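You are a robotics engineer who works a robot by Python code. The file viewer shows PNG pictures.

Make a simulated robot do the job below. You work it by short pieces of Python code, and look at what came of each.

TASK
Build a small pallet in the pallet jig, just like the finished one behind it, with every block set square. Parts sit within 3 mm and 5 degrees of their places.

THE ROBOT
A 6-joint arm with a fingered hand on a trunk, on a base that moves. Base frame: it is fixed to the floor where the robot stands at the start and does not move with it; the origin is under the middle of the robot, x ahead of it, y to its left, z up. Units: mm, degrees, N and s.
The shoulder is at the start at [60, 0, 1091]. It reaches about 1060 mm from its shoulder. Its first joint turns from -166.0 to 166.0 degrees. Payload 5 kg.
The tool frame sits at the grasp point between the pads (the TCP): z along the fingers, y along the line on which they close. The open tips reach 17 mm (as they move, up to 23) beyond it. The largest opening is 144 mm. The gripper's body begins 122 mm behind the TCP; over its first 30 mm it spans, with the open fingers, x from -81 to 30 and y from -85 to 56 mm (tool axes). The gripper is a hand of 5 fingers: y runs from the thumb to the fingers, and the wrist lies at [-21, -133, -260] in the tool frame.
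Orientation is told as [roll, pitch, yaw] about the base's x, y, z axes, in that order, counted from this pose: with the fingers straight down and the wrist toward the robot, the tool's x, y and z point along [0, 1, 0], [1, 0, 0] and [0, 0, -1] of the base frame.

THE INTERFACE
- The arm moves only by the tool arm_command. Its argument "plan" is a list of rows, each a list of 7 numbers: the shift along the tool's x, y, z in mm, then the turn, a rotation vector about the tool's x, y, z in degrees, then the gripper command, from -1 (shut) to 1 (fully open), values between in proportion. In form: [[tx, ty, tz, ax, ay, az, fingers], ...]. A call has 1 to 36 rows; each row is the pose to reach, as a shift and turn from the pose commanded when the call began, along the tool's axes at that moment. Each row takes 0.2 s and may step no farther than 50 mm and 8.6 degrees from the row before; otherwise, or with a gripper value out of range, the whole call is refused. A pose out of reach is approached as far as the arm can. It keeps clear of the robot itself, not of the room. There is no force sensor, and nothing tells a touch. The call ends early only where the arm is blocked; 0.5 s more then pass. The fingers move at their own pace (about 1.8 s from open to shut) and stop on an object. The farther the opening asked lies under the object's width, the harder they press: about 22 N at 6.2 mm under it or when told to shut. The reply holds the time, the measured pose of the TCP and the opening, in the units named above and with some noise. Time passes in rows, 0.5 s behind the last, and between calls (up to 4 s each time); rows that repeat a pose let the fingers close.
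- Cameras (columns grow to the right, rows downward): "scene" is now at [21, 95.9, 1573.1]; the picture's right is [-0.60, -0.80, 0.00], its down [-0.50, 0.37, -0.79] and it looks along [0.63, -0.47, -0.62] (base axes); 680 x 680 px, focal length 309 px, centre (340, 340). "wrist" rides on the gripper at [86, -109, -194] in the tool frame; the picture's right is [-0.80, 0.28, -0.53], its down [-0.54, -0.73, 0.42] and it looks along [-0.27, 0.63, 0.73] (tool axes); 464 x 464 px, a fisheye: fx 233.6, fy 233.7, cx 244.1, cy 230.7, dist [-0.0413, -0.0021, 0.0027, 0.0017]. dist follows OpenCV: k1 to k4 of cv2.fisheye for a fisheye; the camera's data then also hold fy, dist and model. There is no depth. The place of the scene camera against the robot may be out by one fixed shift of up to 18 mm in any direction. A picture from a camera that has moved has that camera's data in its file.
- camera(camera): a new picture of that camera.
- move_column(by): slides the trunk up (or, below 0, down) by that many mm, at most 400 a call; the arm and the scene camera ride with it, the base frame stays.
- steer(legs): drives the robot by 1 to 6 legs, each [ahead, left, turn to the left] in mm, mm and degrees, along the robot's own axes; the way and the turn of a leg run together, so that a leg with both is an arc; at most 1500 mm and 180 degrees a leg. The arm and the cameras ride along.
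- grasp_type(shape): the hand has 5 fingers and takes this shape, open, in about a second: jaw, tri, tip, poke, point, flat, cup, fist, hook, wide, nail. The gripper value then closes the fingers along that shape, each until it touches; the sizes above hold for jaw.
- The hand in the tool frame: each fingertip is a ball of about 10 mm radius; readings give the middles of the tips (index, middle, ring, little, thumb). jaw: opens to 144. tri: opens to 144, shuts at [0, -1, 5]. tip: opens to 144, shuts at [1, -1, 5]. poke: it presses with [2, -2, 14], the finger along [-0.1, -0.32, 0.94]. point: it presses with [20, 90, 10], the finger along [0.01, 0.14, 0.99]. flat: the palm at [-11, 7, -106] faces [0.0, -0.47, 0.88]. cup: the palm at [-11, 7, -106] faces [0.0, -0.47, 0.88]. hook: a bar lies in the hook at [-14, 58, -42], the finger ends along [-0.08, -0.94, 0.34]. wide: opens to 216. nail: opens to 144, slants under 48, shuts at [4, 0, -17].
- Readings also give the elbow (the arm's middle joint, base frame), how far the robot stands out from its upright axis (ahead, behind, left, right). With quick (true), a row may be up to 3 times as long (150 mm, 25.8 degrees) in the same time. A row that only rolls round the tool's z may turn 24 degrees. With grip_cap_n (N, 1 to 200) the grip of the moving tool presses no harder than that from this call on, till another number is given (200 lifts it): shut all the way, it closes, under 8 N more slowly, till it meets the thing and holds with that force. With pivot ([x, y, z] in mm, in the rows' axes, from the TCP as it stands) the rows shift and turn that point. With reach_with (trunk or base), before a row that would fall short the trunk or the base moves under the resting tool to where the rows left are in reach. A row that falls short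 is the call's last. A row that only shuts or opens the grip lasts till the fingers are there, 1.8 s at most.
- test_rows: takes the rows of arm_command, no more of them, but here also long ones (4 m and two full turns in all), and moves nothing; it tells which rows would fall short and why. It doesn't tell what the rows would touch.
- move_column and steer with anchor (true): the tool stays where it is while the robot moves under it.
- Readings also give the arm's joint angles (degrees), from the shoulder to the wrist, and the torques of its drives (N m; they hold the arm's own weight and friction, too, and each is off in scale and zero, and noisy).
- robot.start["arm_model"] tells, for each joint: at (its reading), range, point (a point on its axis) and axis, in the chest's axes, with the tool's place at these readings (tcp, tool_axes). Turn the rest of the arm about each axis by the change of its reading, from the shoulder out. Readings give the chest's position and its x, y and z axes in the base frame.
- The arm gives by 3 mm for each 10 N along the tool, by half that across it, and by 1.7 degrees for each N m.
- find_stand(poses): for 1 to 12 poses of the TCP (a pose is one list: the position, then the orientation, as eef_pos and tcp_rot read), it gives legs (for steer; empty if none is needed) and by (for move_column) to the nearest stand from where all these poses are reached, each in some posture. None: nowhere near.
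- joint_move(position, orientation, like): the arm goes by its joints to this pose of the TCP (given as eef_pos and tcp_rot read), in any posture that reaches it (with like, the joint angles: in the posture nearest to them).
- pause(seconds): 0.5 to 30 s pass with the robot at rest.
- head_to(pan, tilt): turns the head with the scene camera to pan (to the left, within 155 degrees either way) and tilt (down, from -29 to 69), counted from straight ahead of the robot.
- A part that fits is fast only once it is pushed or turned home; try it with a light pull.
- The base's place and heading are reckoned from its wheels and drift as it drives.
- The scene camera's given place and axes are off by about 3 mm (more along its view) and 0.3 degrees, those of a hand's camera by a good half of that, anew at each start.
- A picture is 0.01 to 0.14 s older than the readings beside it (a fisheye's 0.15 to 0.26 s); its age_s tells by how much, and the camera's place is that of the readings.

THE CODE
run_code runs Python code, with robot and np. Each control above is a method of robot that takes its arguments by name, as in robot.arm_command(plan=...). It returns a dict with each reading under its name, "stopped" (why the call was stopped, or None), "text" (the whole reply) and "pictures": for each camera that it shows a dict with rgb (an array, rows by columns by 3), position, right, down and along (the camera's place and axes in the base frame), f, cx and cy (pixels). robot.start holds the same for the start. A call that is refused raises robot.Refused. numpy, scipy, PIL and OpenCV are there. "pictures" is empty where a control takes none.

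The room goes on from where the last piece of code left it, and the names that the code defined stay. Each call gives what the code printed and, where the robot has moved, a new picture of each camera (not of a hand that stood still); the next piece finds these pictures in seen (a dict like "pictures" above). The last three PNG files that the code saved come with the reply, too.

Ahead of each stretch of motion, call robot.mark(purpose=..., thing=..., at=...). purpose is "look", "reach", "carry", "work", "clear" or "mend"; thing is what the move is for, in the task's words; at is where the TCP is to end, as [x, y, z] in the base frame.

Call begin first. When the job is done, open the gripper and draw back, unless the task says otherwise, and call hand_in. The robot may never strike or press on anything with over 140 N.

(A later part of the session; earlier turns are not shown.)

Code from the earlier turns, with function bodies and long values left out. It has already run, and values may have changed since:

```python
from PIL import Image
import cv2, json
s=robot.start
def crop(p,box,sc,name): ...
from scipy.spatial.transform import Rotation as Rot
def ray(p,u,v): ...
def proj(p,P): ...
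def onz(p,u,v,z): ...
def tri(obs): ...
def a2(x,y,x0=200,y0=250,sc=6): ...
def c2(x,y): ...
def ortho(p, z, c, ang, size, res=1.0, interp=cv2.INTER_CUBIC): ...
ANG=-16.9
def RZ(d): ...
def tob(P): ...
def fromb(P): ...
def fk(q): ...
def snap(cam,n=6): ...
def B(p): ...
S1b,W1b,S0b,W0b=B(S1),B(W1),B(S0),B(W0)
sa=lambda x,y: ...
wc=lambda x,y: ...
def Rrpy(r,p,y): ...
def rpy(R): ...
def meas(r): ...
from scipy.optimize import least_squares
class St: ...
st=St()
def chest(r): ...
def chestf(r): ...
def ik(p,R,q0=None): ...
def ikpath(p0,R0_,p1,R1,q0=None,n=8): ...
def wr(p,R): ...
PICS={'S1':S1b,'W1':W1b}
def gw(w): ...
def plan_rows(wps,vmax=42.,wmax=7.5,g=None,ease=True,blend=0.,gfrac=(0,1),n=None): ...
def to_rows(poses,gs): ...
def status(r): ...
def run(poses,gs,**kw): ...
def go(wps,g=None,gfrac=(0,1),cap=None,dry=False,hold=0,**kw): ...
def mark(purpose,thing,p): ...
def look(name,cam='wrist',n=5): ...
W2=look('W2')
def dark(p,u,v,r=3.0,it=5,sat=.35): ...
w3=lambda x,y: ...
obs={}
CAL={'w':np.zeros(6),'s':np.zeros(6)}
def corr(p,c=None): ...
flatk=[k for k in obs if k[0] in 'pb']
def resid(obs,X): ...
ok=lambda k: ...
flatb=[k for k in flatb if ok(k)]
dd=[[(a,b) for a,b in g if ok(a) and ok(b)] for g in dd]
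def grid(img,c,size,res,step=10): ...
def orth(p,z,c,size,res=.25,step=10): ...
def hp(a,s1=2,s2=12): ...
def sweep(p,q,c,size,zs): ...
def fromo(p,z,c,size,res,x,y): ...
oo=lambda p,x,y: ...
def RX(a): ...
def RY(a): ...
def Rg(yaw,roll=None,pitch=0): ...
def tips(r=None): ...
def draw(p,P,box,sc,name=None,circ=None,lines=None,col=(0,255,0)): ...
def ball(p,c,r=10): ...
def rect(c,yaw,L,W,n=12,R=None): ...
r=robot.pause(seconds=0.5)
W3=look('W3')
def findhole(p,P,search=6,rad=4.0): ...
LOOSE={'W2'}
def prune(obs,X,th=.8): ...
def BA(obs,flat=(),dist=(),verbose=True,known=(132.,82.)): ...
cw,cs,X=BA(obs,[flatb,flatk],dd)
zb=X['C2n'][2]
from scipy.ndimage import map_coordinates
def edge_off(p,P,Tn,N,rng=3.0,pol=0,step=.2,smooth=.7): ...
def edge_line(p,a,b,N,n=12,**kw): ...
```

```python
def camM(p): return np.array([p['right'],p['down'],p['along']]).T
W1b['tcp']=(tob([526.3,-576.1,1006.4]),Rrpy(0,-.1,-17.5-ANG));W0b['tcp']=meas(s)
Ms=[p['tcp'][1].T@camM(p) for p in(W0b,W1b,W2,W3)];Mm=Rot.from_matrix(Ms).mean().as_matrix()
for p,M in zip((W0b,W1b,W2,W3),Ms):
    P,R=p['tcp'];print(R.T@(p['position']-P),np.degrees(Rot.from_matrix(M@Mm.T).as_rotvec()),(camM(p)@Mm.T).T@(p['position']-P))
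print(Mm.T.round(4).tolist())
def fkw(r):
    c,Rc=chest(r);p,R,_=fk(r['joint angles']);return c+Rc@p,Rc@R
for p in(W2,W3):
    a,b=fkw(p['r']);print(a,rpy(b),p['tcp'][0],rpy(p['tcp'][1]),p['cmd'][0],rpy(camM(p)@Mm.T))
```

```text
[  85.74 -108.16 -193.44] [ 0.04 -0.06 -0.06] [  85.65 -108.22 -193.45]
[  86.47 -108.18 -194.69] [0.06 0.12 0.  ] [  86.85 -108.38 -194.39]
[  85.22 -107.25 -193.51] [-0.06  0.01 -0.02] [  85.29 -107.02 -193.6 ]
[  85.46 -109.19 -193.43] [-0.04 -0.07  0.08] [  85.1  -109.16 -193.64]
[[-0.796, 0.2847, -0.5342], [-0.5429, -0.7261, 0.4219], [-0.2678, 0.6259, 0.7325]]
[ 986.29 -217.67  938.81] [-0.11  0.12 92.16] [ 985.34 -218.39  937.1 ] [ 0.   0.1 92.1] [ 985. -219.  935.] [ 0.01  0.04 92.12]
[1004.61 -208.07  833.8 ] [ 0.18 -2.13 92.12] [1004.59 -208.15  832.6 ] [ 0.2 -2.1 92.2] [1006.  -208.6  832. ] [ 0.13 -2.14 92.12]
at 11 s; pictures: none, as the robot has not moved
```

```python
CT=np.array([85.7,-108.2,-193.8])
def ctcp(p):
    R=camM(p)@Mm.T;R=Rot.from_matrix(R).as_matrix();return p['position']-R@CT,R
def look(name,cam='wrist',n=5):
    p=B(snap(cam,n));p['tcp']=meas(st.r);p['cmd']=(st.p.copy(),st.R.copy());p['r']=st.r;PICS[name]=p
    if cam=='wrist':
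        p['T']=ctcp(p);print(name,'camTCP',p['T'][0],rpy(p['T'][1]),'err',p['T'][0]-st.p,np.degrees(Rot.from_matrix(p['T'][1]@st.R.T).as_rotvec()))
    return p
ZB=805.;ZF=789.
mark('reach','bottom board',[1012,-209.8,806])
r=go([(np.array([1012.,-209.8,822.]),Rg(92.3)),(np.array([1012.,-209.8,806.]),Rg(92.3))],vmax=12,blend=.5);print(r['fingertips'],tips())
def grip(g=-1,cap=12):
    return run([(st.p,st.R)],[g],grip_cap_n=cap)
r=grip(-1,12);print(r['fingertips'],tips())
W4=look('W4')
draw(W4,tips(),(60,160,340,380),5,'a.png',lines=[rect([1012.2,-208.6,ZB],2.3,300,36)]);
```

```text
t 12.2 pos [1012.9  -210.02  809.5 ] rpy [-0.1 -2.5 92.2] err [ 0.9  -0.22  3.5 ] [ 0.4  -0.08 -0.1 ] w 39.1 stop None
  q [11.7, 76.4, 0.0, 28.8, 4.8, 105.4, -144.1] tau [-0.9, -37.76, -0.39, -13.08, 2.15, 1.26, 0.06] chest [ 237.64 -189.81 1091.4 ]
[[12.8, 29.4, 5.8], [-10.9, 26.6, 5.9], [-34.5, -10.4, -78.3], [-51.9, -12.4, -86.8], [-0.5, -30.7, 3.8]] [[ 998.98 -180.91  804.97]
 [1022.77 -182.79  804.78]
 [1014.57 -240.48  804.37]]
t 13.5 pos [1012.55 -209.91  809.4 ] rpy [ 0.  -2.2 92.1] err [ 0.55 -0.11  3.4 ] [ 0.1  0.  -0.2] w 32.4 stop None
  q [11.6, 76.8, 0.0, 28.3, 4.5, 105.5, -144.0] tau [-0.44, -40.3, -0.06, -14.84, 2.11, 1.6, 0.09] chest [ 237.83 -189.76 1091.4 ]
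[[13.0, 25.2, 4.6], [-13.0, 25.5, 4.8], [-35.3, -10.2, -86.9], [-51.5, -9.7, -94.6], [0.4, -26.8, 4.1]] [[ 998.63 -185.05  805.77]
 [1024.6  -183.79  805.58]
 [1013.13 -236.53  804.27]]
W4 camTCP [1010.71 -208.47  809.74] [ 0.03 -2.34 92.25] err [-1.29  1.33  3.74] [ 0.24  0.04 -0.05]
at 13 s; pictures: scene, wrist, a.png
```

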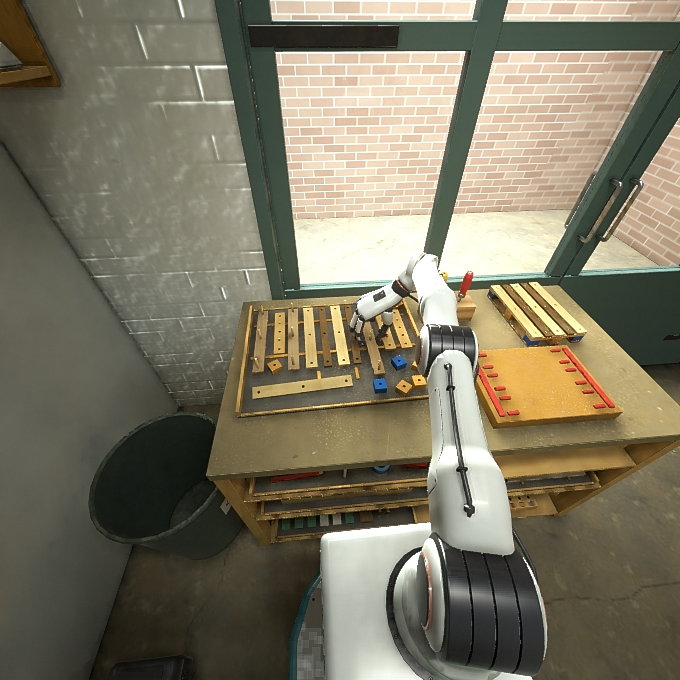

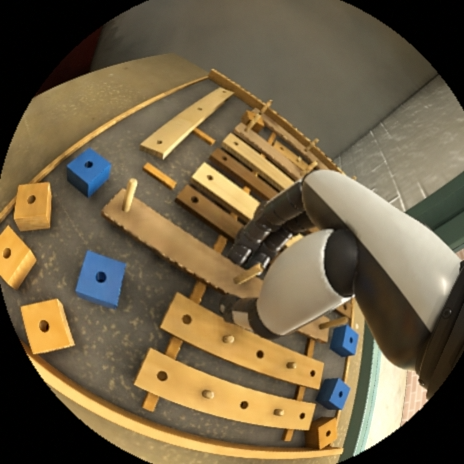

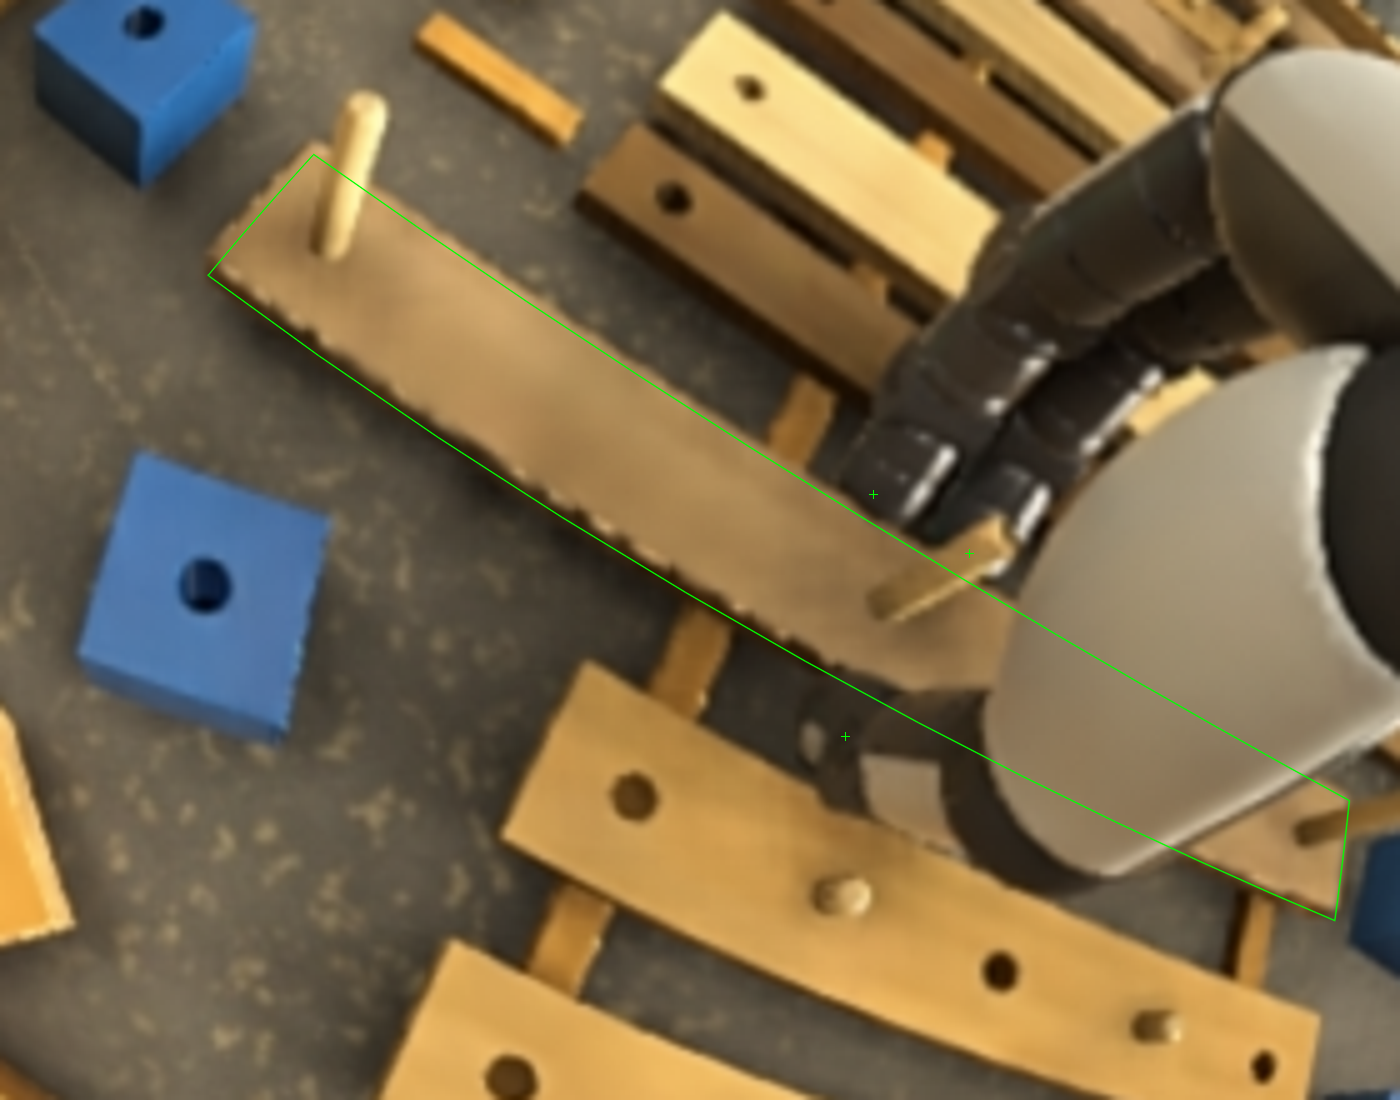

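```python
def pnp(p,keys,X,search=3,show=True):
    uv=np.array([findhole(p,X[k],search) for k in keys]);P=np.array([X[k] for k in keys])
    def f(x):
        q=corr(p);q['position']=q['position']+x[:3];M=Rot.from_rotvec(np.radians(x[3:])).as_matrix()@camM(q);q['right'],q['down'],q['along']=M.T
        e=(proj(q,P)-uv).ravel()/.15
        return np.r_[np.sign(e)*np.sqrt(8*np.log1p(e**2/8)),x[:3]/2,x[3:]/.3]
    o=least_squares(f,np.zeros(6))
    if show: print('pnp',o.x,'res',(o.fun[:-6]*.15).round(1))
    return o.x
pnp(W4,['C2n','C2m','C2f','C3n','C3m','C3f','b1','b2','p2','p3','p4','b4'],X)
for k in('K2n','D2n','C2n'):
    print(k,onz(corr(W4),*findhole(W4,X[k]+([0,9,0] if k=='K2n' else 0),3),ZB),X[k])
Image.fromarray(orth(W4,ZB,(1000,-200),(240,300),.25)).save('b.png')
S4=look('S4','scene')
draw(S4,tips(),(335,290,415,370),14,'a.png',lines=[ball(S4,c) for c in tips()]);
draw(W4,tips(),(190,210,290,340),10,'c.png',lines=[ball(W4,c) for c in tips()]);
```

```text
Traceback (most recent call last):
  File "code22", line 11, in <module>
    pnp(W4,['C2n','C2m','C2f','C3n','C3m','C3f','b1','b2','p2','p3','p4','b4'],X)
    ~~~^^^^^^^^^^^^^^^^^^^^^^^^^^^^^^^^^^^^^^^^^^^^^^^^^^^^^^^^^^^^^^^^^^^^^^^^^^
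  File "code22", line 3, in pnp
    uv=np.array([findhole(p,X[k],search) for k in keys]);P=np.array([X[k] for k in keys])
                 ~~~~~~~~^^^^^^^^^^^^^^^
  File "code18", line 7, in findhole
    return dark(p,x0-search+ix,y0-search+iy,rp*1.25+1.2)
  File "code11", line 7, in dark
    G=cv2.resize(g[y0-R:y0+R+1,x0-R:x0+R+1],None,fx=sc,fy=sc,interpolation=cv2.INTER_CUBIC)
cv2.error: OpenCV(4.12.0) /io/opencv/modules/imgproc/src/resize.cpp:4208: error: (-215:Assertion failed) !ssize.empty() in function 'resize'
at 13 s; pictures: none, as the robot has not moved
```

```python
pnp(W4,['C2n','C2m','C2f','C3n','C3m','C3f','b1','b2','p2','p4','b4'],X)
for k in('K2n','D2n','C2n'):
    print(k,onz(corr(W4),*findhole(W4,X[k]+([0,9,0] if k=='K2n' else 0),3),ZB),X[k])
Image.fromarray(orth(W4,ZB,(1000,-200),(240,300),.25)).save('b.png')
S4=look('S4','scene')
draw(S4,tips(),(335,290,415,370),14,'a.png',lines=[ball(S4,c) for c in tips()]);
draw(W4,tips(),(190,210,290,340),10,'c.png',lines=[ball(W4,c) for c in tips()]);
```

```text
pnp [ 2.15 -2.04 -2.07 -0.06  0.05 -0.09] res [-0.  -0.   0.1  0.   0.   0.   0.   0.  -0.  -0.1 -0.  -0.   0.2  0.1 -0.  -0.  -0.2  0.   0.   0.  -0.   0. ]
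K2n [ 928.48 -149.78  805.  ] [ 930.11 -160.56  805.03]
D2n [ 927.14 -103.8   805.  ] [ 929.34 -108.35  805.03]
C2n [ 980.05 -268.61  805.  ] [ 981.55 -271.56  804.99]
at 13 s; pictures: b.png, a.png, c.png
```

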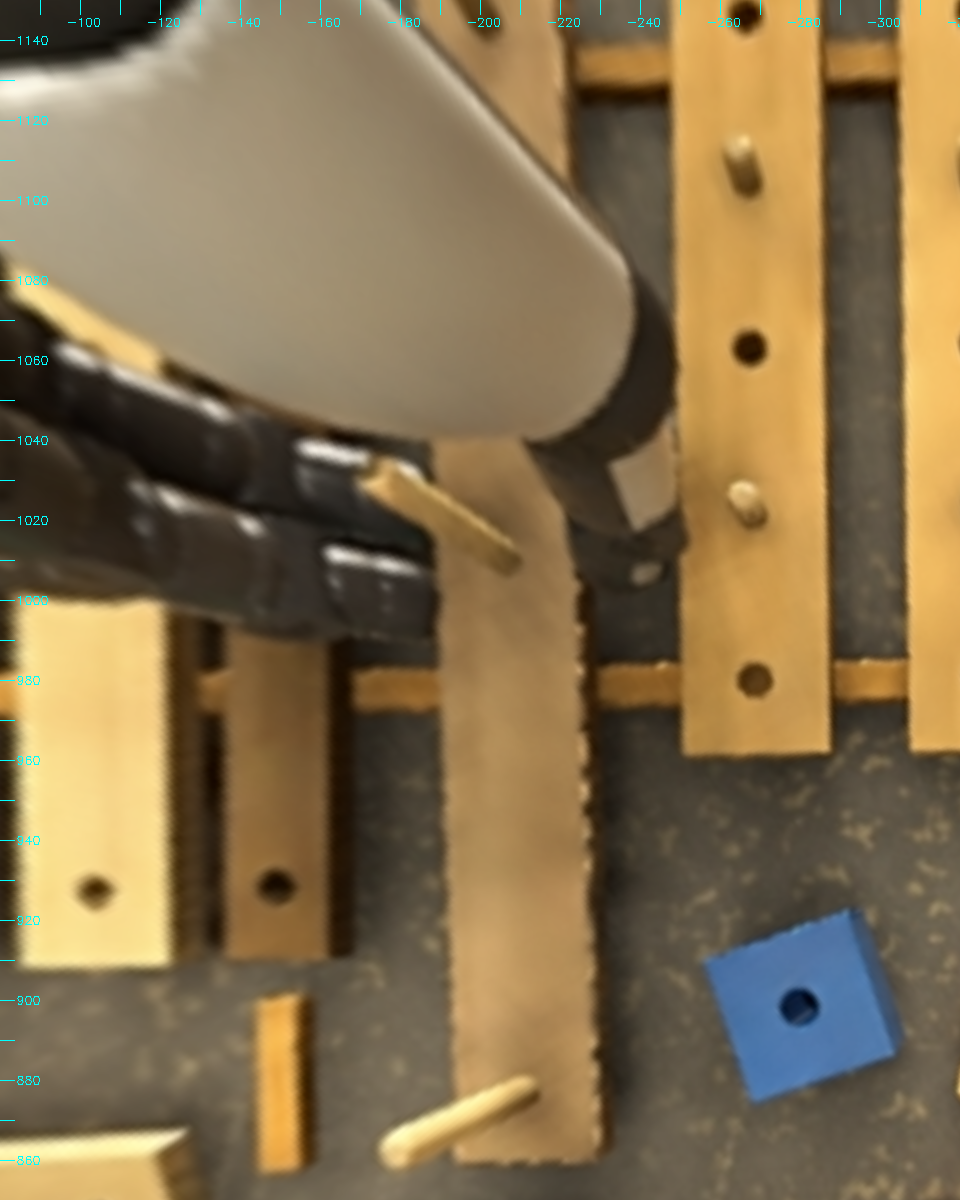

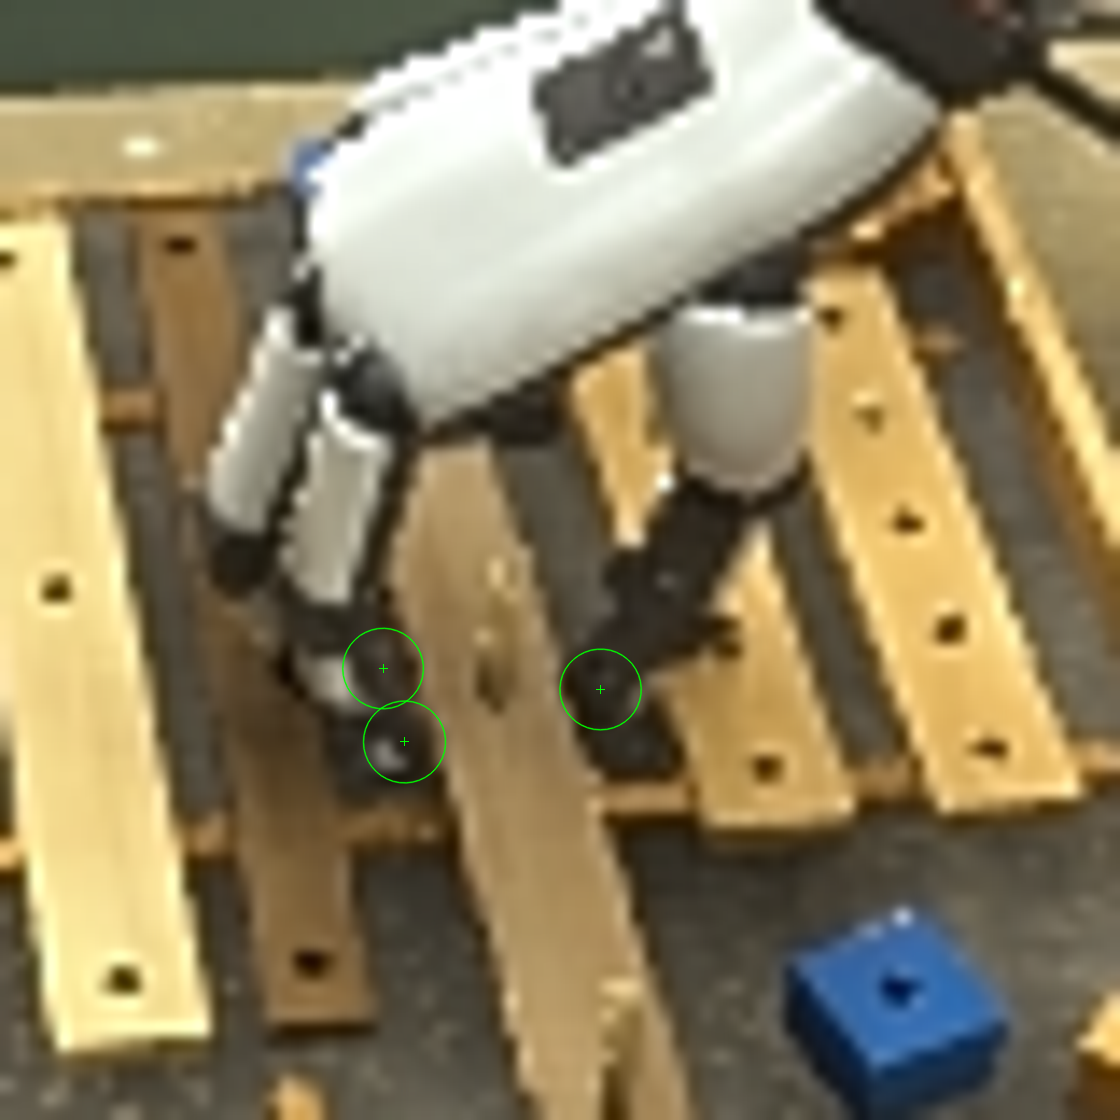

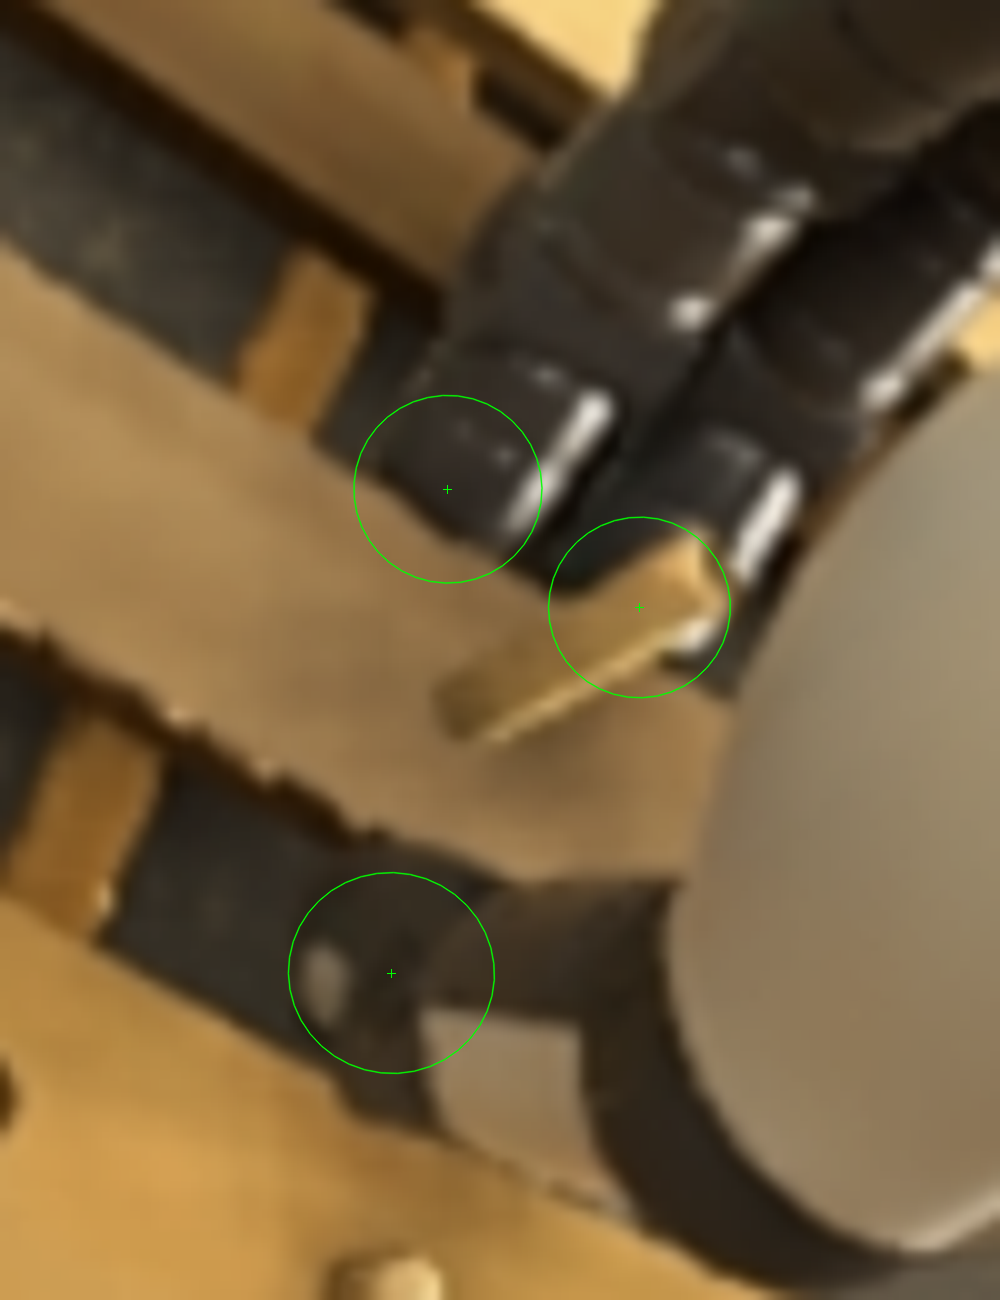

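```python
def corr(p,c=None):
    q=dict(p);M=np.array([p['right'],p['down'],p['along']]).T
    if p.get('model')=='fisheye':
        c=CAL['w'] if c is None else c;q['position']=p['position']+M@c[:3]
    else:
        c=CAL['s'] if c is None else c;q['position']=p['position']+c[:3]
    M=M@Rot.from_rotvec(np.radians(c[3:])).as_matrix()
    if 'fix' in p:
        q['position']=q['position']+p['fix'][:3];M=Rot.from_rotvec(np.radians(p['fix'][3:])).as_matrix()@M;del q['fix']
    q['right'],q['down'],q['along']=M.T
    return q
W4['fix']=pnp(W4,['C2n','C2m','C2f','C3n','C3m','C3f','b1','b2','p2','p4','b4'],X)
def H(p,R): 
    T=np.eye(4);T[:3,:3]=R;T[:3,3]=p;return T
inv=np.linalg.inv
def Hcam(p): q=corr(p);return H(q['position'],camM(q))
def Hx(x): return H(x[:3],Rot.from_rotvec(np.radians(x[3:])).as_matrix())
def show(T,n=''): print(n,T[:3,3],'rpy',Rot.from_matrix(T[:3,:3]).as_euler('xyz',degrees=True))
def tp(T,P): return np.asarray(P,float)@T[:3,:3].T+T[:3,3]
def handmask(p):
    m=np.zeros((464,464),np.uint8)
    cv2.fillPoly(m,[np.array([(222,255),(232,232),(258,200),(300,175),(312,164),(345,168),(464,255),(464,420),(420,390),(380,362),(352,305),(320,326),(280,345),(250,340),(220,328),(212,305),(225,291),(252,292),(256,282),(240,274)])],1)
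    return m
HM=handmask(W4)
def vis(p,P,mask=True):
    uv=np.round(proj(corr(p),P)).astype(int);ok=(uv.min(1)>4)&(uv.max(1)<p['rgb'].shape[0]-5)
    if p.get('model')=='fisheye':
        ok&=np.hypot(uv[:,0]-244,uv[:,1]-231)<258
        if mask: ok&=HM[np.clip(uv[:,1],0,463),np.clip(uv[:,0],0,463)]==0
    return ok
def outline(L,W,step=6,m=3):
    P=[];N=[]
    for sgn in(1,-1):
        for x in np.linspace(-L/2+m,L/2-m,max(3,int(L/step))): P.append([x,sgn*W/2,0]);N.append([0,sgn,0])
        for y in np.linspace(-W/2+m,W/2-m,max(3,int(W/4))): P.append([sgn*L/2,y,0]);N.append([sgn,0,0])
    return np.array(P,float),np.array(N,float)
def fit_edges(p,T,L,W,dof=(0,1,5),th=8,rng=(3,1.5,1.2),mask=True,sig=(3,3,1,1,1,2),sil=True,verbose=True,sel=None,holes=(),pol=0,hw=.15):
    """T: pose of the top face's middle (x along the length). Edges whose side face is seen use the top edge only where it stands out"""
    P0,N0=outline(L,W);T0=T.copy();q=corr(p);xx=np.zeros(6);dof=list(dof)
    for rg in rng:
        T=T0@Hx(xx);P=tp(T,P0);N=N0@T[:3,:3].T;k=vis(p,P,mask)
        if sel is not None:k&=sel(P0,N0)
        front=((q['position']-P)*N).sum(1)>0
        Pl=P0.copy()
        if sil: Pl[front,2]=-th
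        P=tp(T,Pl)[k];N=N[k];Tn=np.cross(N,T[:3,2])
        o,m=edge_off(p,P,Tn,N,rg,pol=pol);g=m>2
        uv=proj(q,P+o[:,None]*N)[g];t=(proj(q,P+Tn)-proj(q,P-Tn))[g];n=np.c_[-t[:,1],t[:,0]];n/=np.linalg.norm(n,axis=1)[:,None];Pk=Pl[k][g]
        hs=[h for h in holes if vis(p,tp(T,[h]),mask)[0]];huv=np.array([findhole(p,tp(T,h),3) for h in hs])
        def f(x):
            y=np.zeros(6);y[dof]=x;TT=T0@Hx(y);e=((proj(q,tp(TT,Pk))-uv)*n).sum(1)/.5
            if hs: e=np.r_[e,(proj(q,tp(TT,hs))-huv).ravel()/hw]
            return np.r_[np.sign(e)*np.sqrt(2*np.log1p(e**2/2)),x/np.array(sig)[dof]]
        oo_=least_squares(f,xx[dof]);xx[dof]=oo_.x
    if verbose: print('fit',xx,'n',g.sum(),'med',np.median(np.abs(oo_.fun[:g.sum()])*.5).round(2),'holes',(oo_.fun[g.sum():-len(dof)]*hw).round(2))
    return T0@Hx(xx)
def box_lines(T,L,W,th):
    a=rect([0,0,0],0,L,W);return [tp(T,a),tp(T,a-[0,0,th])]
TB=fit_edges(W4,H([1012.2,-208.6,ZB],RZ(2.3)),300,36,sil=False,pol=1);show(TB)
st.held=inv(Hcam(W4))@TB
HE=inv(H(*W4['T']))@Hcam({k:v for k,v in W4.items() if k!='fix'})
show(HE@st.held,'in tool')
draw(W4,[],(90,160,350,360),5,'a.png',lines=box_lines(TB,300,36,8)[:1])
def redblobs(p,box):
    im=p['rgb'].astype(float);m=(im[...,0]-1.0*im[...,1]>75)&(im[...,1]-im[...,2]<35)
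    k=np.zeros_like(m);k[box[1]:box[3],box[0]:box[2]]=1;n,lab,stt,c=cv2.connectedComponentsWithStats((m&k).astype(np.uint8))
    return [(c[i],stt[i,4]) for i in range(1,n) if stt[i,4]>6]
for p,box in((S4,(470,340,630,425)),(W1b,(230,230,360,390))):
    for c,a in redblobs(p,box): print(c,a,onz(corr(p),*c,830))
```

```text
pnp [ 2.15 -2.04 -2.07 -0.06  0.05 -0.09] res [-0.  -0.   0.1  0.   0.   0.   0.   0.  -0.  -0.1 -0.  -0.   0.2  0.1 -0.  -0.  -0.2  0.   0.   0.  -0.   0. ]
fit [ 0.08 -1.58  0.    0.    0.   -0.21] n 66 med 0.24 holes []
 [1012.35 -210.18  805.  ] rpy [0.   0.   2.09]
in tool [0.5  0.56 2.52] rpy [ 177.71    0.09 -179.93]
[555.41 350.06] 17 [ 878.17 -793.04  830.  ]
[588.96 379.13] 297 [ 756.7  -822.23  830.  ]
[481.92 354.85] 13 [ 882.38 -547.27  830.  ]
[564.   361.44] 16 [ 829.54 -790.93  830.  ]
[490.89 393.44] 228 [ 737.49 -509.58  830.  ]
[487.61 366.67] 18 [ 833.55 -543.82  830.  ]
[570.24 369.48] 21 [ 797.1  -790.04  830.  ]
[492.15 375.04] 26 [ 800.83 -543.06  830.  ]
[580.64 382.04] 25 [ 749.16 -790.65  830.  ]
[499.5 388. ] 26 [ 753.09 -542.85  830.  ]
[587.82 391.  ] 28 [ 717.08 -790.37  830.  ]
[504.62 397.54] 37 [ 720.19 -541.9   830.  ]
[599.31 405.8 ] 35 [ 667.54 -788.94  830.  ]
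[512.86 412.51] 37 [ 671.79 -541.06  830.  ]
[256.89 278.  ] 419 [ 794.18 -511.69  830.  ]
[276.7  251.65] 23 [ 882.49 -542.34  830.  ]
[339.99 339.65] 314 [ 751.02 -809.94  830.  ]
[338.73 310.4 ] 15 [ 831.25 -788.24  830.  ]
at 13 s; pictures: a.png
```

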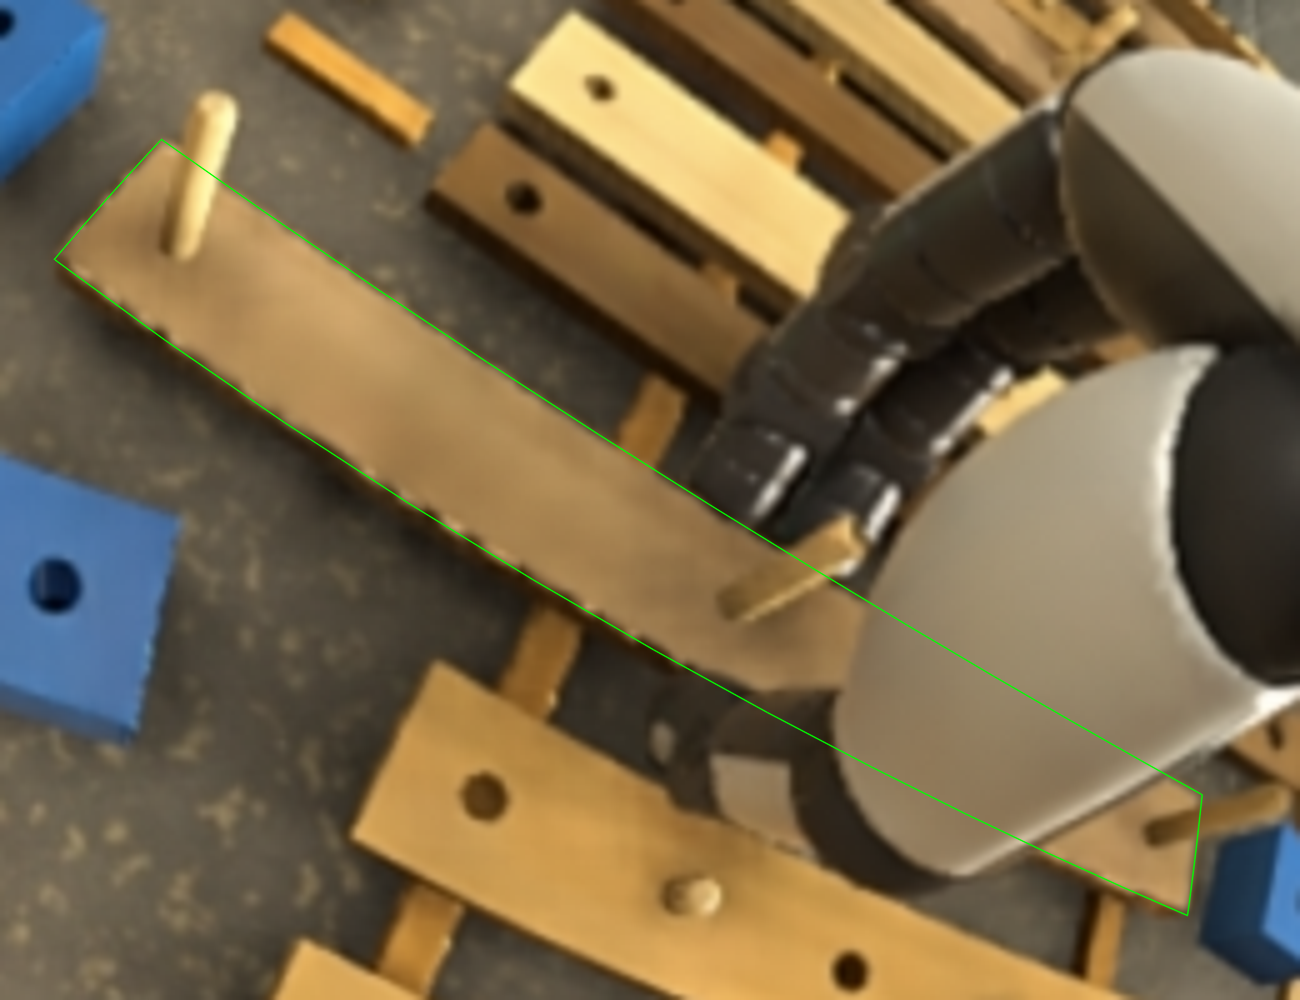

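```python
mark('carry','bottom board',[864,-675,825])
r=go([(st.p+[0,0,12],st.R),(st.p+[-5,0,60],st.R),(np.array([890,-420,905.]),Rg(45)),(np.array([864,-675,875.]),Rg(-1))],blend=1.0,hold=2)
print(r['fingertips'])
W5=look('W5');S5=look('S5','scene')
T=Hcam(W5)@st.held;show(T)
draw(W5,[],(60,130,400,440),4,'a.png',lines=box_lines(T,300,36,8)[:1]);
Image.fromarray(orth(W5,820,(785,-675),(400,300),.33,20)).save('b.png')
```

```text
t 18.0 pos [ 861.44 -673.67  877.7 ] rpy [-0.1 -2.1 -1.1] err [-2.56  1.33  2.7 ] [-0.1  0.  -0.1] w 32.0 stop None
  q [49.2, 46.0, 0.0, 74.5, 33.7, 47.8, -92.2] tau [-0.38, -37.4, -0.09, -16.21, 1.89, 0.04, 0.2] chest [ 235.49 -192.03 1090.1 ]
[[11.9, 24.9, 6.1], [-11.6, 24.4, 5.6], [-36.1, -6.4, -92.9], [-52.5, -8.9, -99.8], [0.4, -26.8, 4.1]]
W5 camTCP [ 861.66 -672.06  876.38] [-0.1  -2.16 -1.1 ] err [-2.34  2.94  1.38] [-0.11 -0.06 -0.11]
 [ 862.33 -671.58  873.89] rpy [ -0.13  -0.19 -91.18]
at 18 s; pictures: scene, wrist, a.png, b.png
```

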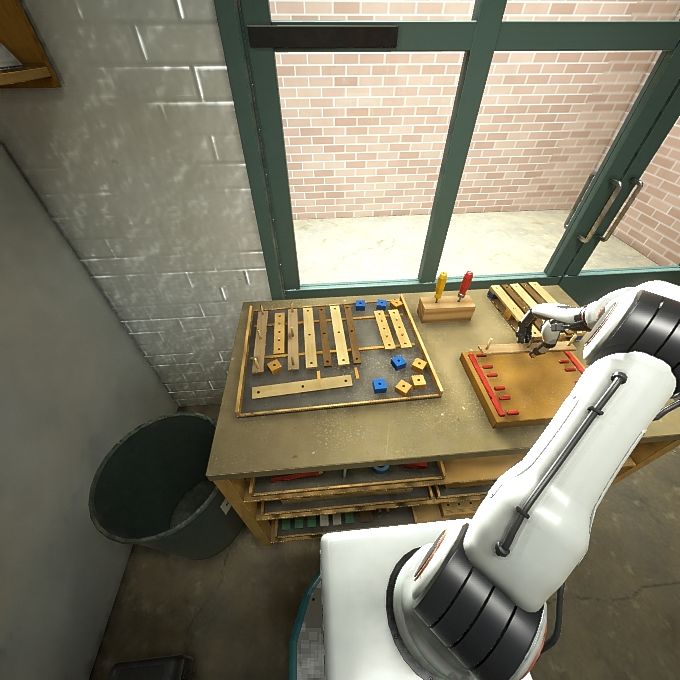

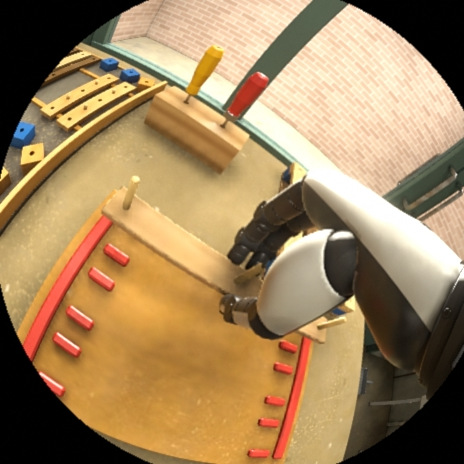

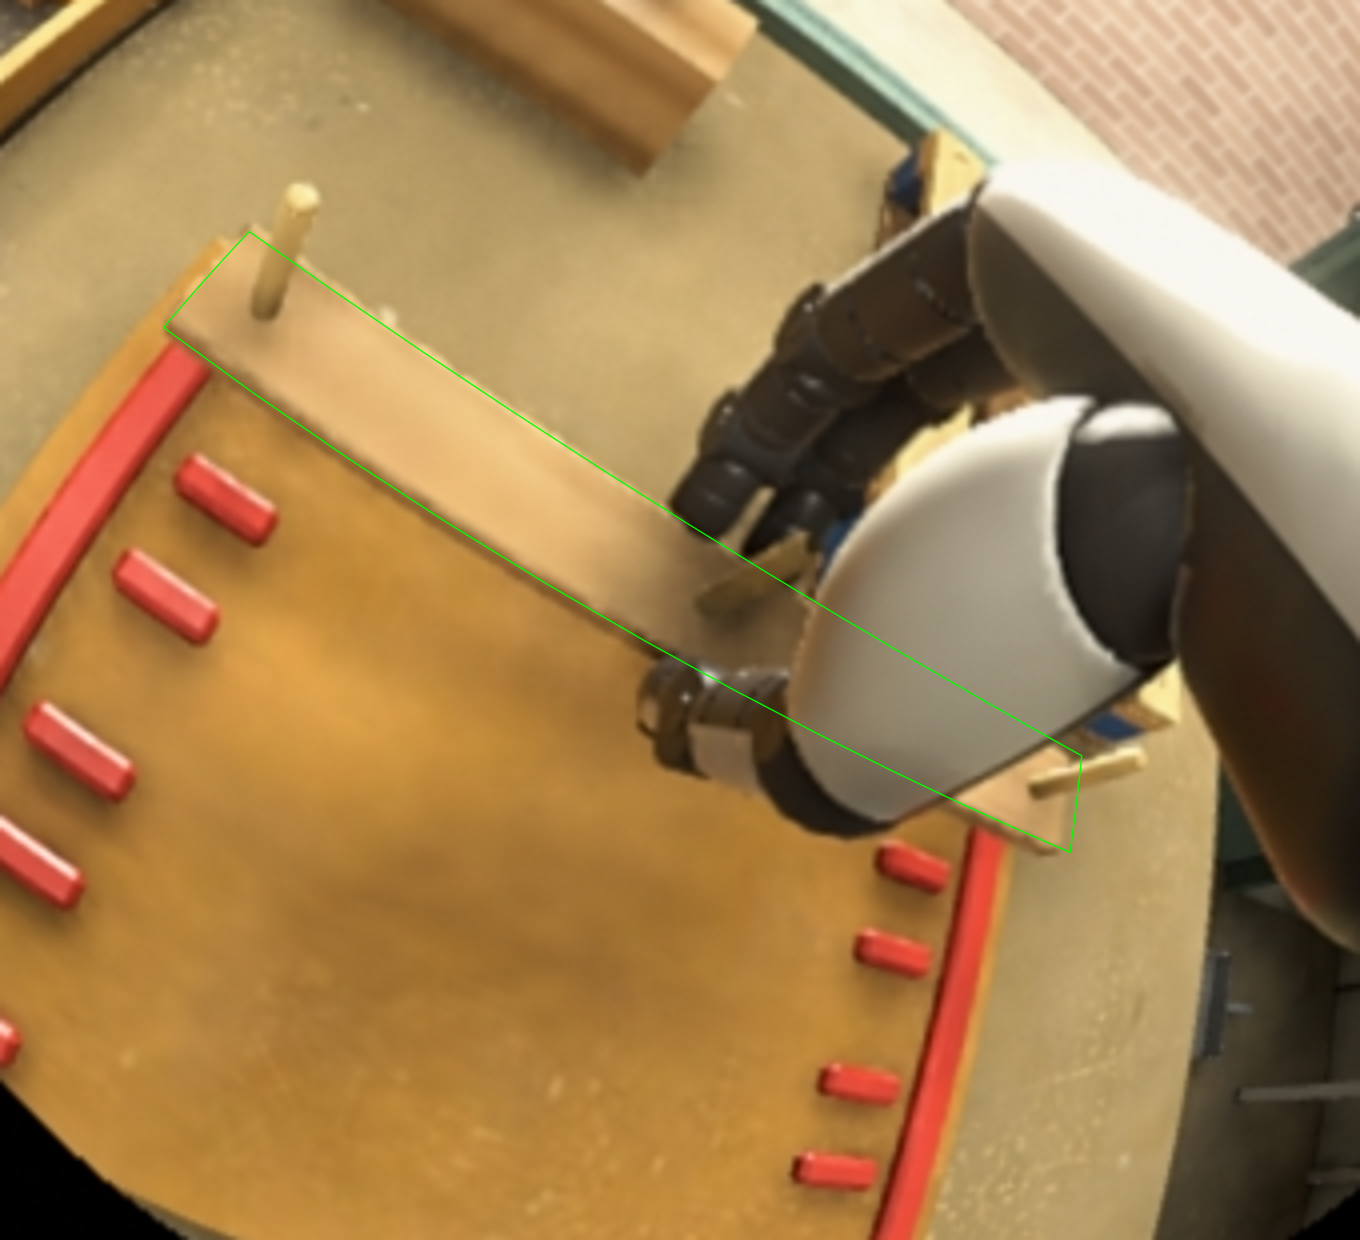

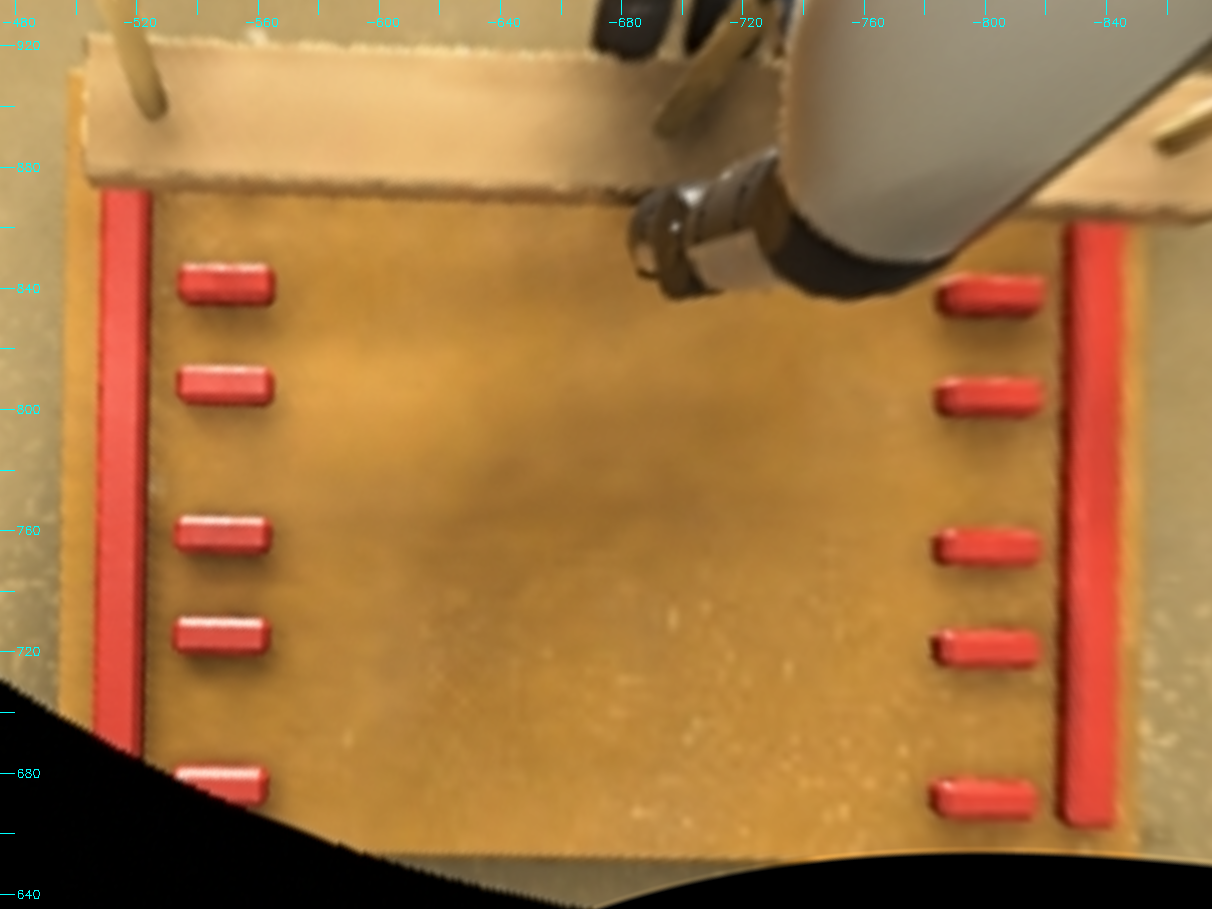

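```python
def peg_uv(p,P,yaw):
    c=np.array(P[:2],float)
    for _ in range(3):
        im=ortho(corr(p),P[2],c,yaw,(42,24),.25).astype(float);w=np.clip((.33-(im[...,1]-im[...,2])/(im[...,0]+10))/.2,0,1)
        yy,xx=np.mgrid[:w.shape[0],:w.shape[1]];dy=(w.shape[0]/2-(w*yy).sum()/w.sum())*.25;dx=(w.shape[1]/2-(w*xx).sum()/w.sum())*.25
        c=c+RZ(yaw)[:2,:2]@[dy,dx]
    return np.r_[c,P[2]],w.sum()/16,w[:,60:108].sum(0).mean()*.25,w[40:56].sum(1).mean()*.25
pg={}
for i,u in enumerate((57.3,24.6,-24.6,-57.3,-106.5)):
    for j,v in enumerate((124.8,-124.8)):
        if (i,j)==(4,0):continue
        P=np.array([781,-673,823])+RZ(-.9)@[u,v,0];o=peg_uv(W5,P,-.9);pg[(i,j)]=o[0];print(i,j,o[0],np.round(o[1:],1))
print(np.mean([np.linalg.norm(pg[(i,j)]-pg[(i+2,j)]) for i,j in[(0,0),(1,0),(0,1),(1,1),(2,1)]]),[np.linalg.norm(pg[(i,0)]-pg[(i,1)]).round(2) for i in range(4)])
print([sweep(W1b,W5,c,sz,np.arange(805,835,.25)) for c,sz in[((700,-720),(100,60)),((700,-620),(80,60))]])
Image.fromarray(np.vstack([orth(W5,823,(800,-540),(110,80),.1),orth(W5,823,(800,-805),(110,50),.1)])).save('a.png')
```

```text
0 0 [ 840.14 -549.67  823.  ] [435.7  14.4  32.4]
0 1 [ 836.72 -800.03  823.  ] [487.3  14.1  34.9]
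1 0 [ 807.21 -549.52  823.  ] [413.5  13.8  32. ]
1 1 [ 803.4  -800.12  823.  ] [472.8  13.9  35.9]
2 0 [ 758.34 -548.82  823.  ] [417.7  13.6  32.6]
2 1 [ 754.29 -799.07  823.  ] [438.3  13.2  35.5]
3 0 [ 725.69 -548.27  823.  ] [413.1  13.6  32.4]
3 1 [ 721.3  -798.78  823.  ] [452.9  13.6  35.5]
4 1 [ 672.31 -797.45  823.  ] [467.6  14.2  35.2]
81.97779977850819 [np.float64(250.38), np.float64(250.63), np.float64(250.28), np.float64(250.55)]
[(np.float64(820.5), 0.73), (np.float64(834.75), 0.06)]
at 18 s; pictures: a.png
```

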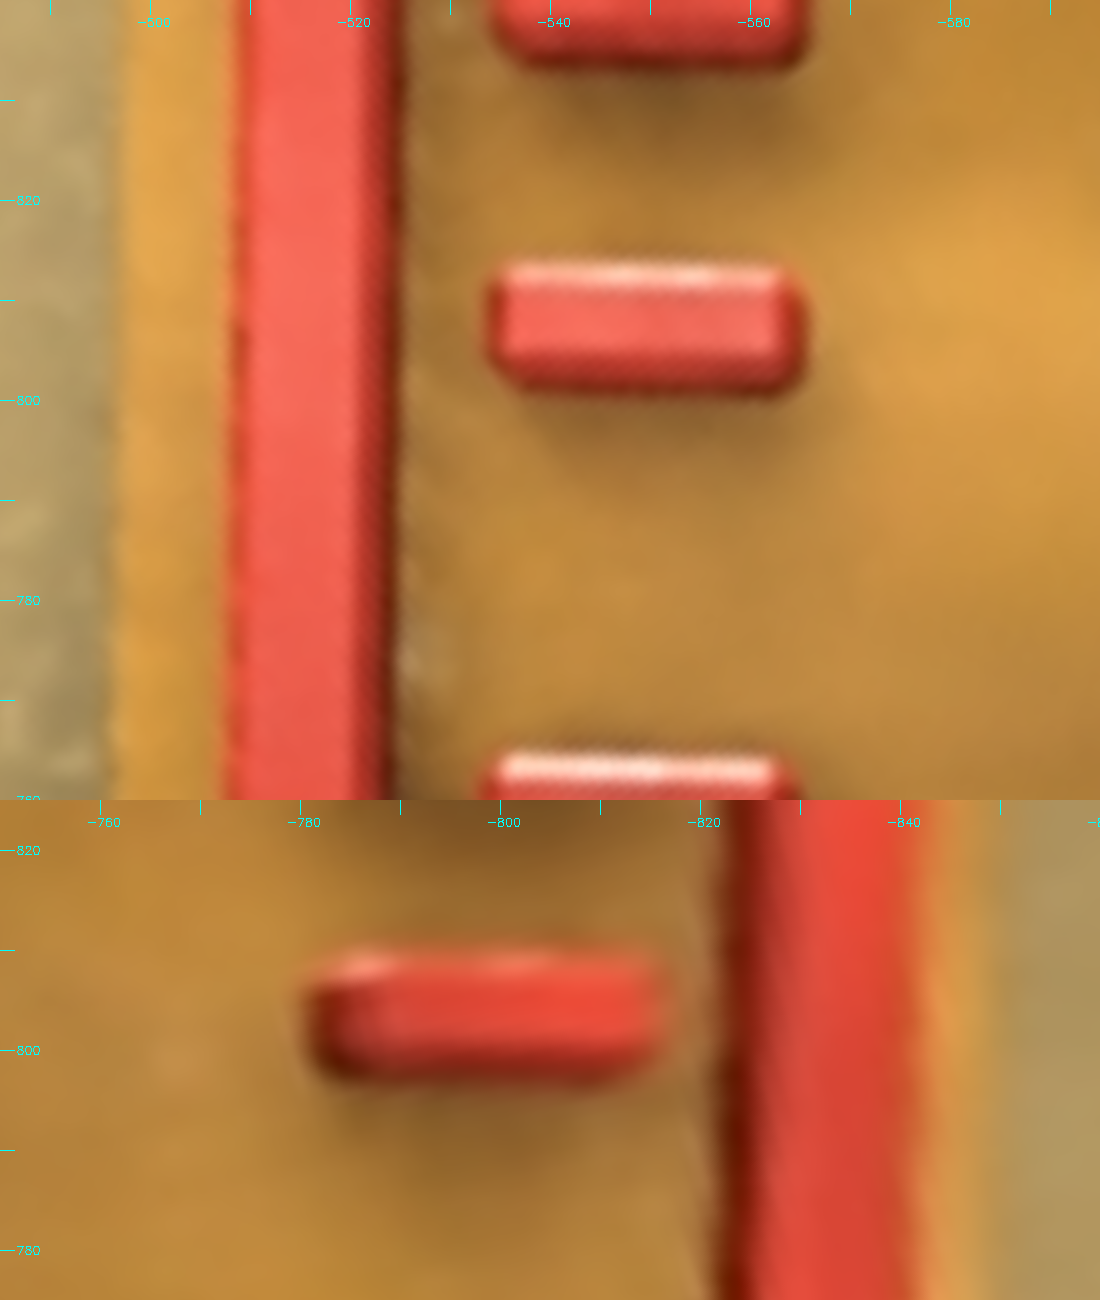

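```python
PEG={(i,j):np.array([u,v,3.3]) for i,u in zip((0,1,2,3,4,-1),(57.5,24.5,-24.5,-57.5,-106.5,106.5)) for j,v in enumerate((125.2,-125.2))}
def fj(x): 
    T=H([x[0],x[1],819.7],RZ(x[2]));return np.concatenate([(tp(T,PEG[k])-pg[k])[:2] for k in pg])
o=least_squares(fj,[781,-674,-.9]);J=H([o.x[0],o.x[1],819.7],RZ(o.x[2]));print(o.x,o.fun.round(1));JY=o.x[2]
def applyfix(p,P,uv,w=None,sr=.12,verbose=True,extra=None):
    p.pop('fix',None);q0=corr(p);P=np.array(P);uv=np.array(uv);w=np.full(len(P),.2) if w is None else np.array(w)
    def cam(x):
        q=dict(q0);q['position']=q0['position']+x[:3];M=Rot.from_rotvec(np.radians(x[3:])).as_matrix()@camM(q0);q['right'],q['down'],q['along']=M.T;return q
    def f(x):
        q=cam(x);e=((proj(q,P)-uv)/w[:,None]).ravel()
        if extra: e=np.r_[e,extra(q)]
        return np.r_[np.sign(e)*np.sqrt(4*np.log1p(e**2/4)),x[:3]/2,x[3:]/sr]
    o=least_squares(f,np.zeros(6));p['fix']=o.x
    if verbose: print('fix',o.x,'res px',np.linalg.norm(proj(cam(o.x),P)-uv,axis=1).round(2))
    return o.x
def pegobs(p,keys):
    P=[];uv=[]
    for k in keys:
        c=tp(J,PEG[k]);cs=np.array([c+J[:3,:3]@[a,b,0] for a in(-9,9) for b in(-19,0,19)])
        if not vis(p,cs).all(): continue
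        x,area,wd,ln=peg_uv(p,c,JY)
        if not(360<area<620 and 11.5<wd<17.5): print('skip peg',k,round(area),round(wd,1));continue
        P.append(c);uv.append(proj(corr(p),x))
    return P,uv
def jigfix(p,keys=None):
    for it in range(2):
        P,uv=pegobs(p,keys or list(PEG));applyfix(p,P,uv,verbose=it==1)
def refit_held(p,L,W,**kw):
    T=fit_edges(p,Hcam(p)@st.held,L,W,dof=range(6),sig=(1.5,1,.7,2,1,1),**kw);st.held=inv(Hcam(p))@T;return T
def cmd_for(Tnow,Tgt,level=True):
    """commanded pose that takes the held part from Tnow to Tgt"""
    C=H(st.p,st.R);N=Tgt@inv(Tnow)@C;return N[:3,3],N[:3,:3]
def inJ(T,n=''):
    show(inv(J)@T,n)
def JT(x,y,z,yaw): return J@H([x,y,z],RZ(yaw))
T=refit_held(W5,300,36,sil=False,pol=1,sel=lambda P,N:(N[:,1]!=1)|(P[:,0]>200)) if False else refit_held(W5,300,36,sil=False)
inJ(T,'board');show(HE@st.held,'in tool')
draw(W5,[],(90,160,350,360),5,'a.png',lines=box_lines(T,300,36,8)[:1]);
r=go([cmd_for(T,JT(82,0,8+11,-90))],vmax=25,hold=2)
W6=look('W6');jigfix(W6,[k for k in PEG if k[0] in(1,2,3,4)]);T=Hcam(W6)@st.held;inJ(T,'board')
draw(W6,[tp(J,PEG[k]) for k in PEG],(60,130,400,440),4,'b.png',lines=box_lines(T,300,36,8)[:1]);
```

```text
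[ 780.87 -674.24   -0.9 ] [ 0.2 -0.3 -0.3 -0.3  0.1  0.1  0.   0.3 -0.   0.1  0.1  0.  -0.4  0.1  0.1  0.2  0.1 -0.3]
fit [-0.77  0.42  0.42 -1.57  0.34 -0.53] n 68 med 0.21 holes []
board [81.83  4.71 54.61] rpy [ -1.69   0.15 -90.83]
in tool [1.27 1.   2.12] rpy [ 176.14   -0.23 -179.38]
t 19.2 pos [ 862.74 -678.29  840.7 ] rpy [ 0.1 -4.  -0.2] err [-1.39  1.4   1.26] [ 0.27 -0.21 -0.02] w 32.0 stop None
  q [49.9, 49.5, 0.0, 74.7, 40.4, 46.0, -99.5] tau [-0.21, -37.47, -0.21, -16.17, 1.85, 0.41, 0.15] chest [ 235.49 -192.03 1090.1 ]
W6 camTCP [ 863.75 -675.92  840.66] [ 0.06 -4.01 -0.12] err [-0.38  3.77  1.22] [ 0.23 -0.22  0.06]
fix [-0.66  0.5   0.78  0.06  0.05 -0.02] res px [0.09 0.34 0.07 0.11 0.15 0.05]
board [83.17  1.56 19.52] rpy [  0.11   0.39 -89.84]
at 19 s; pictures: scene, wrist, a.png, b.png
```

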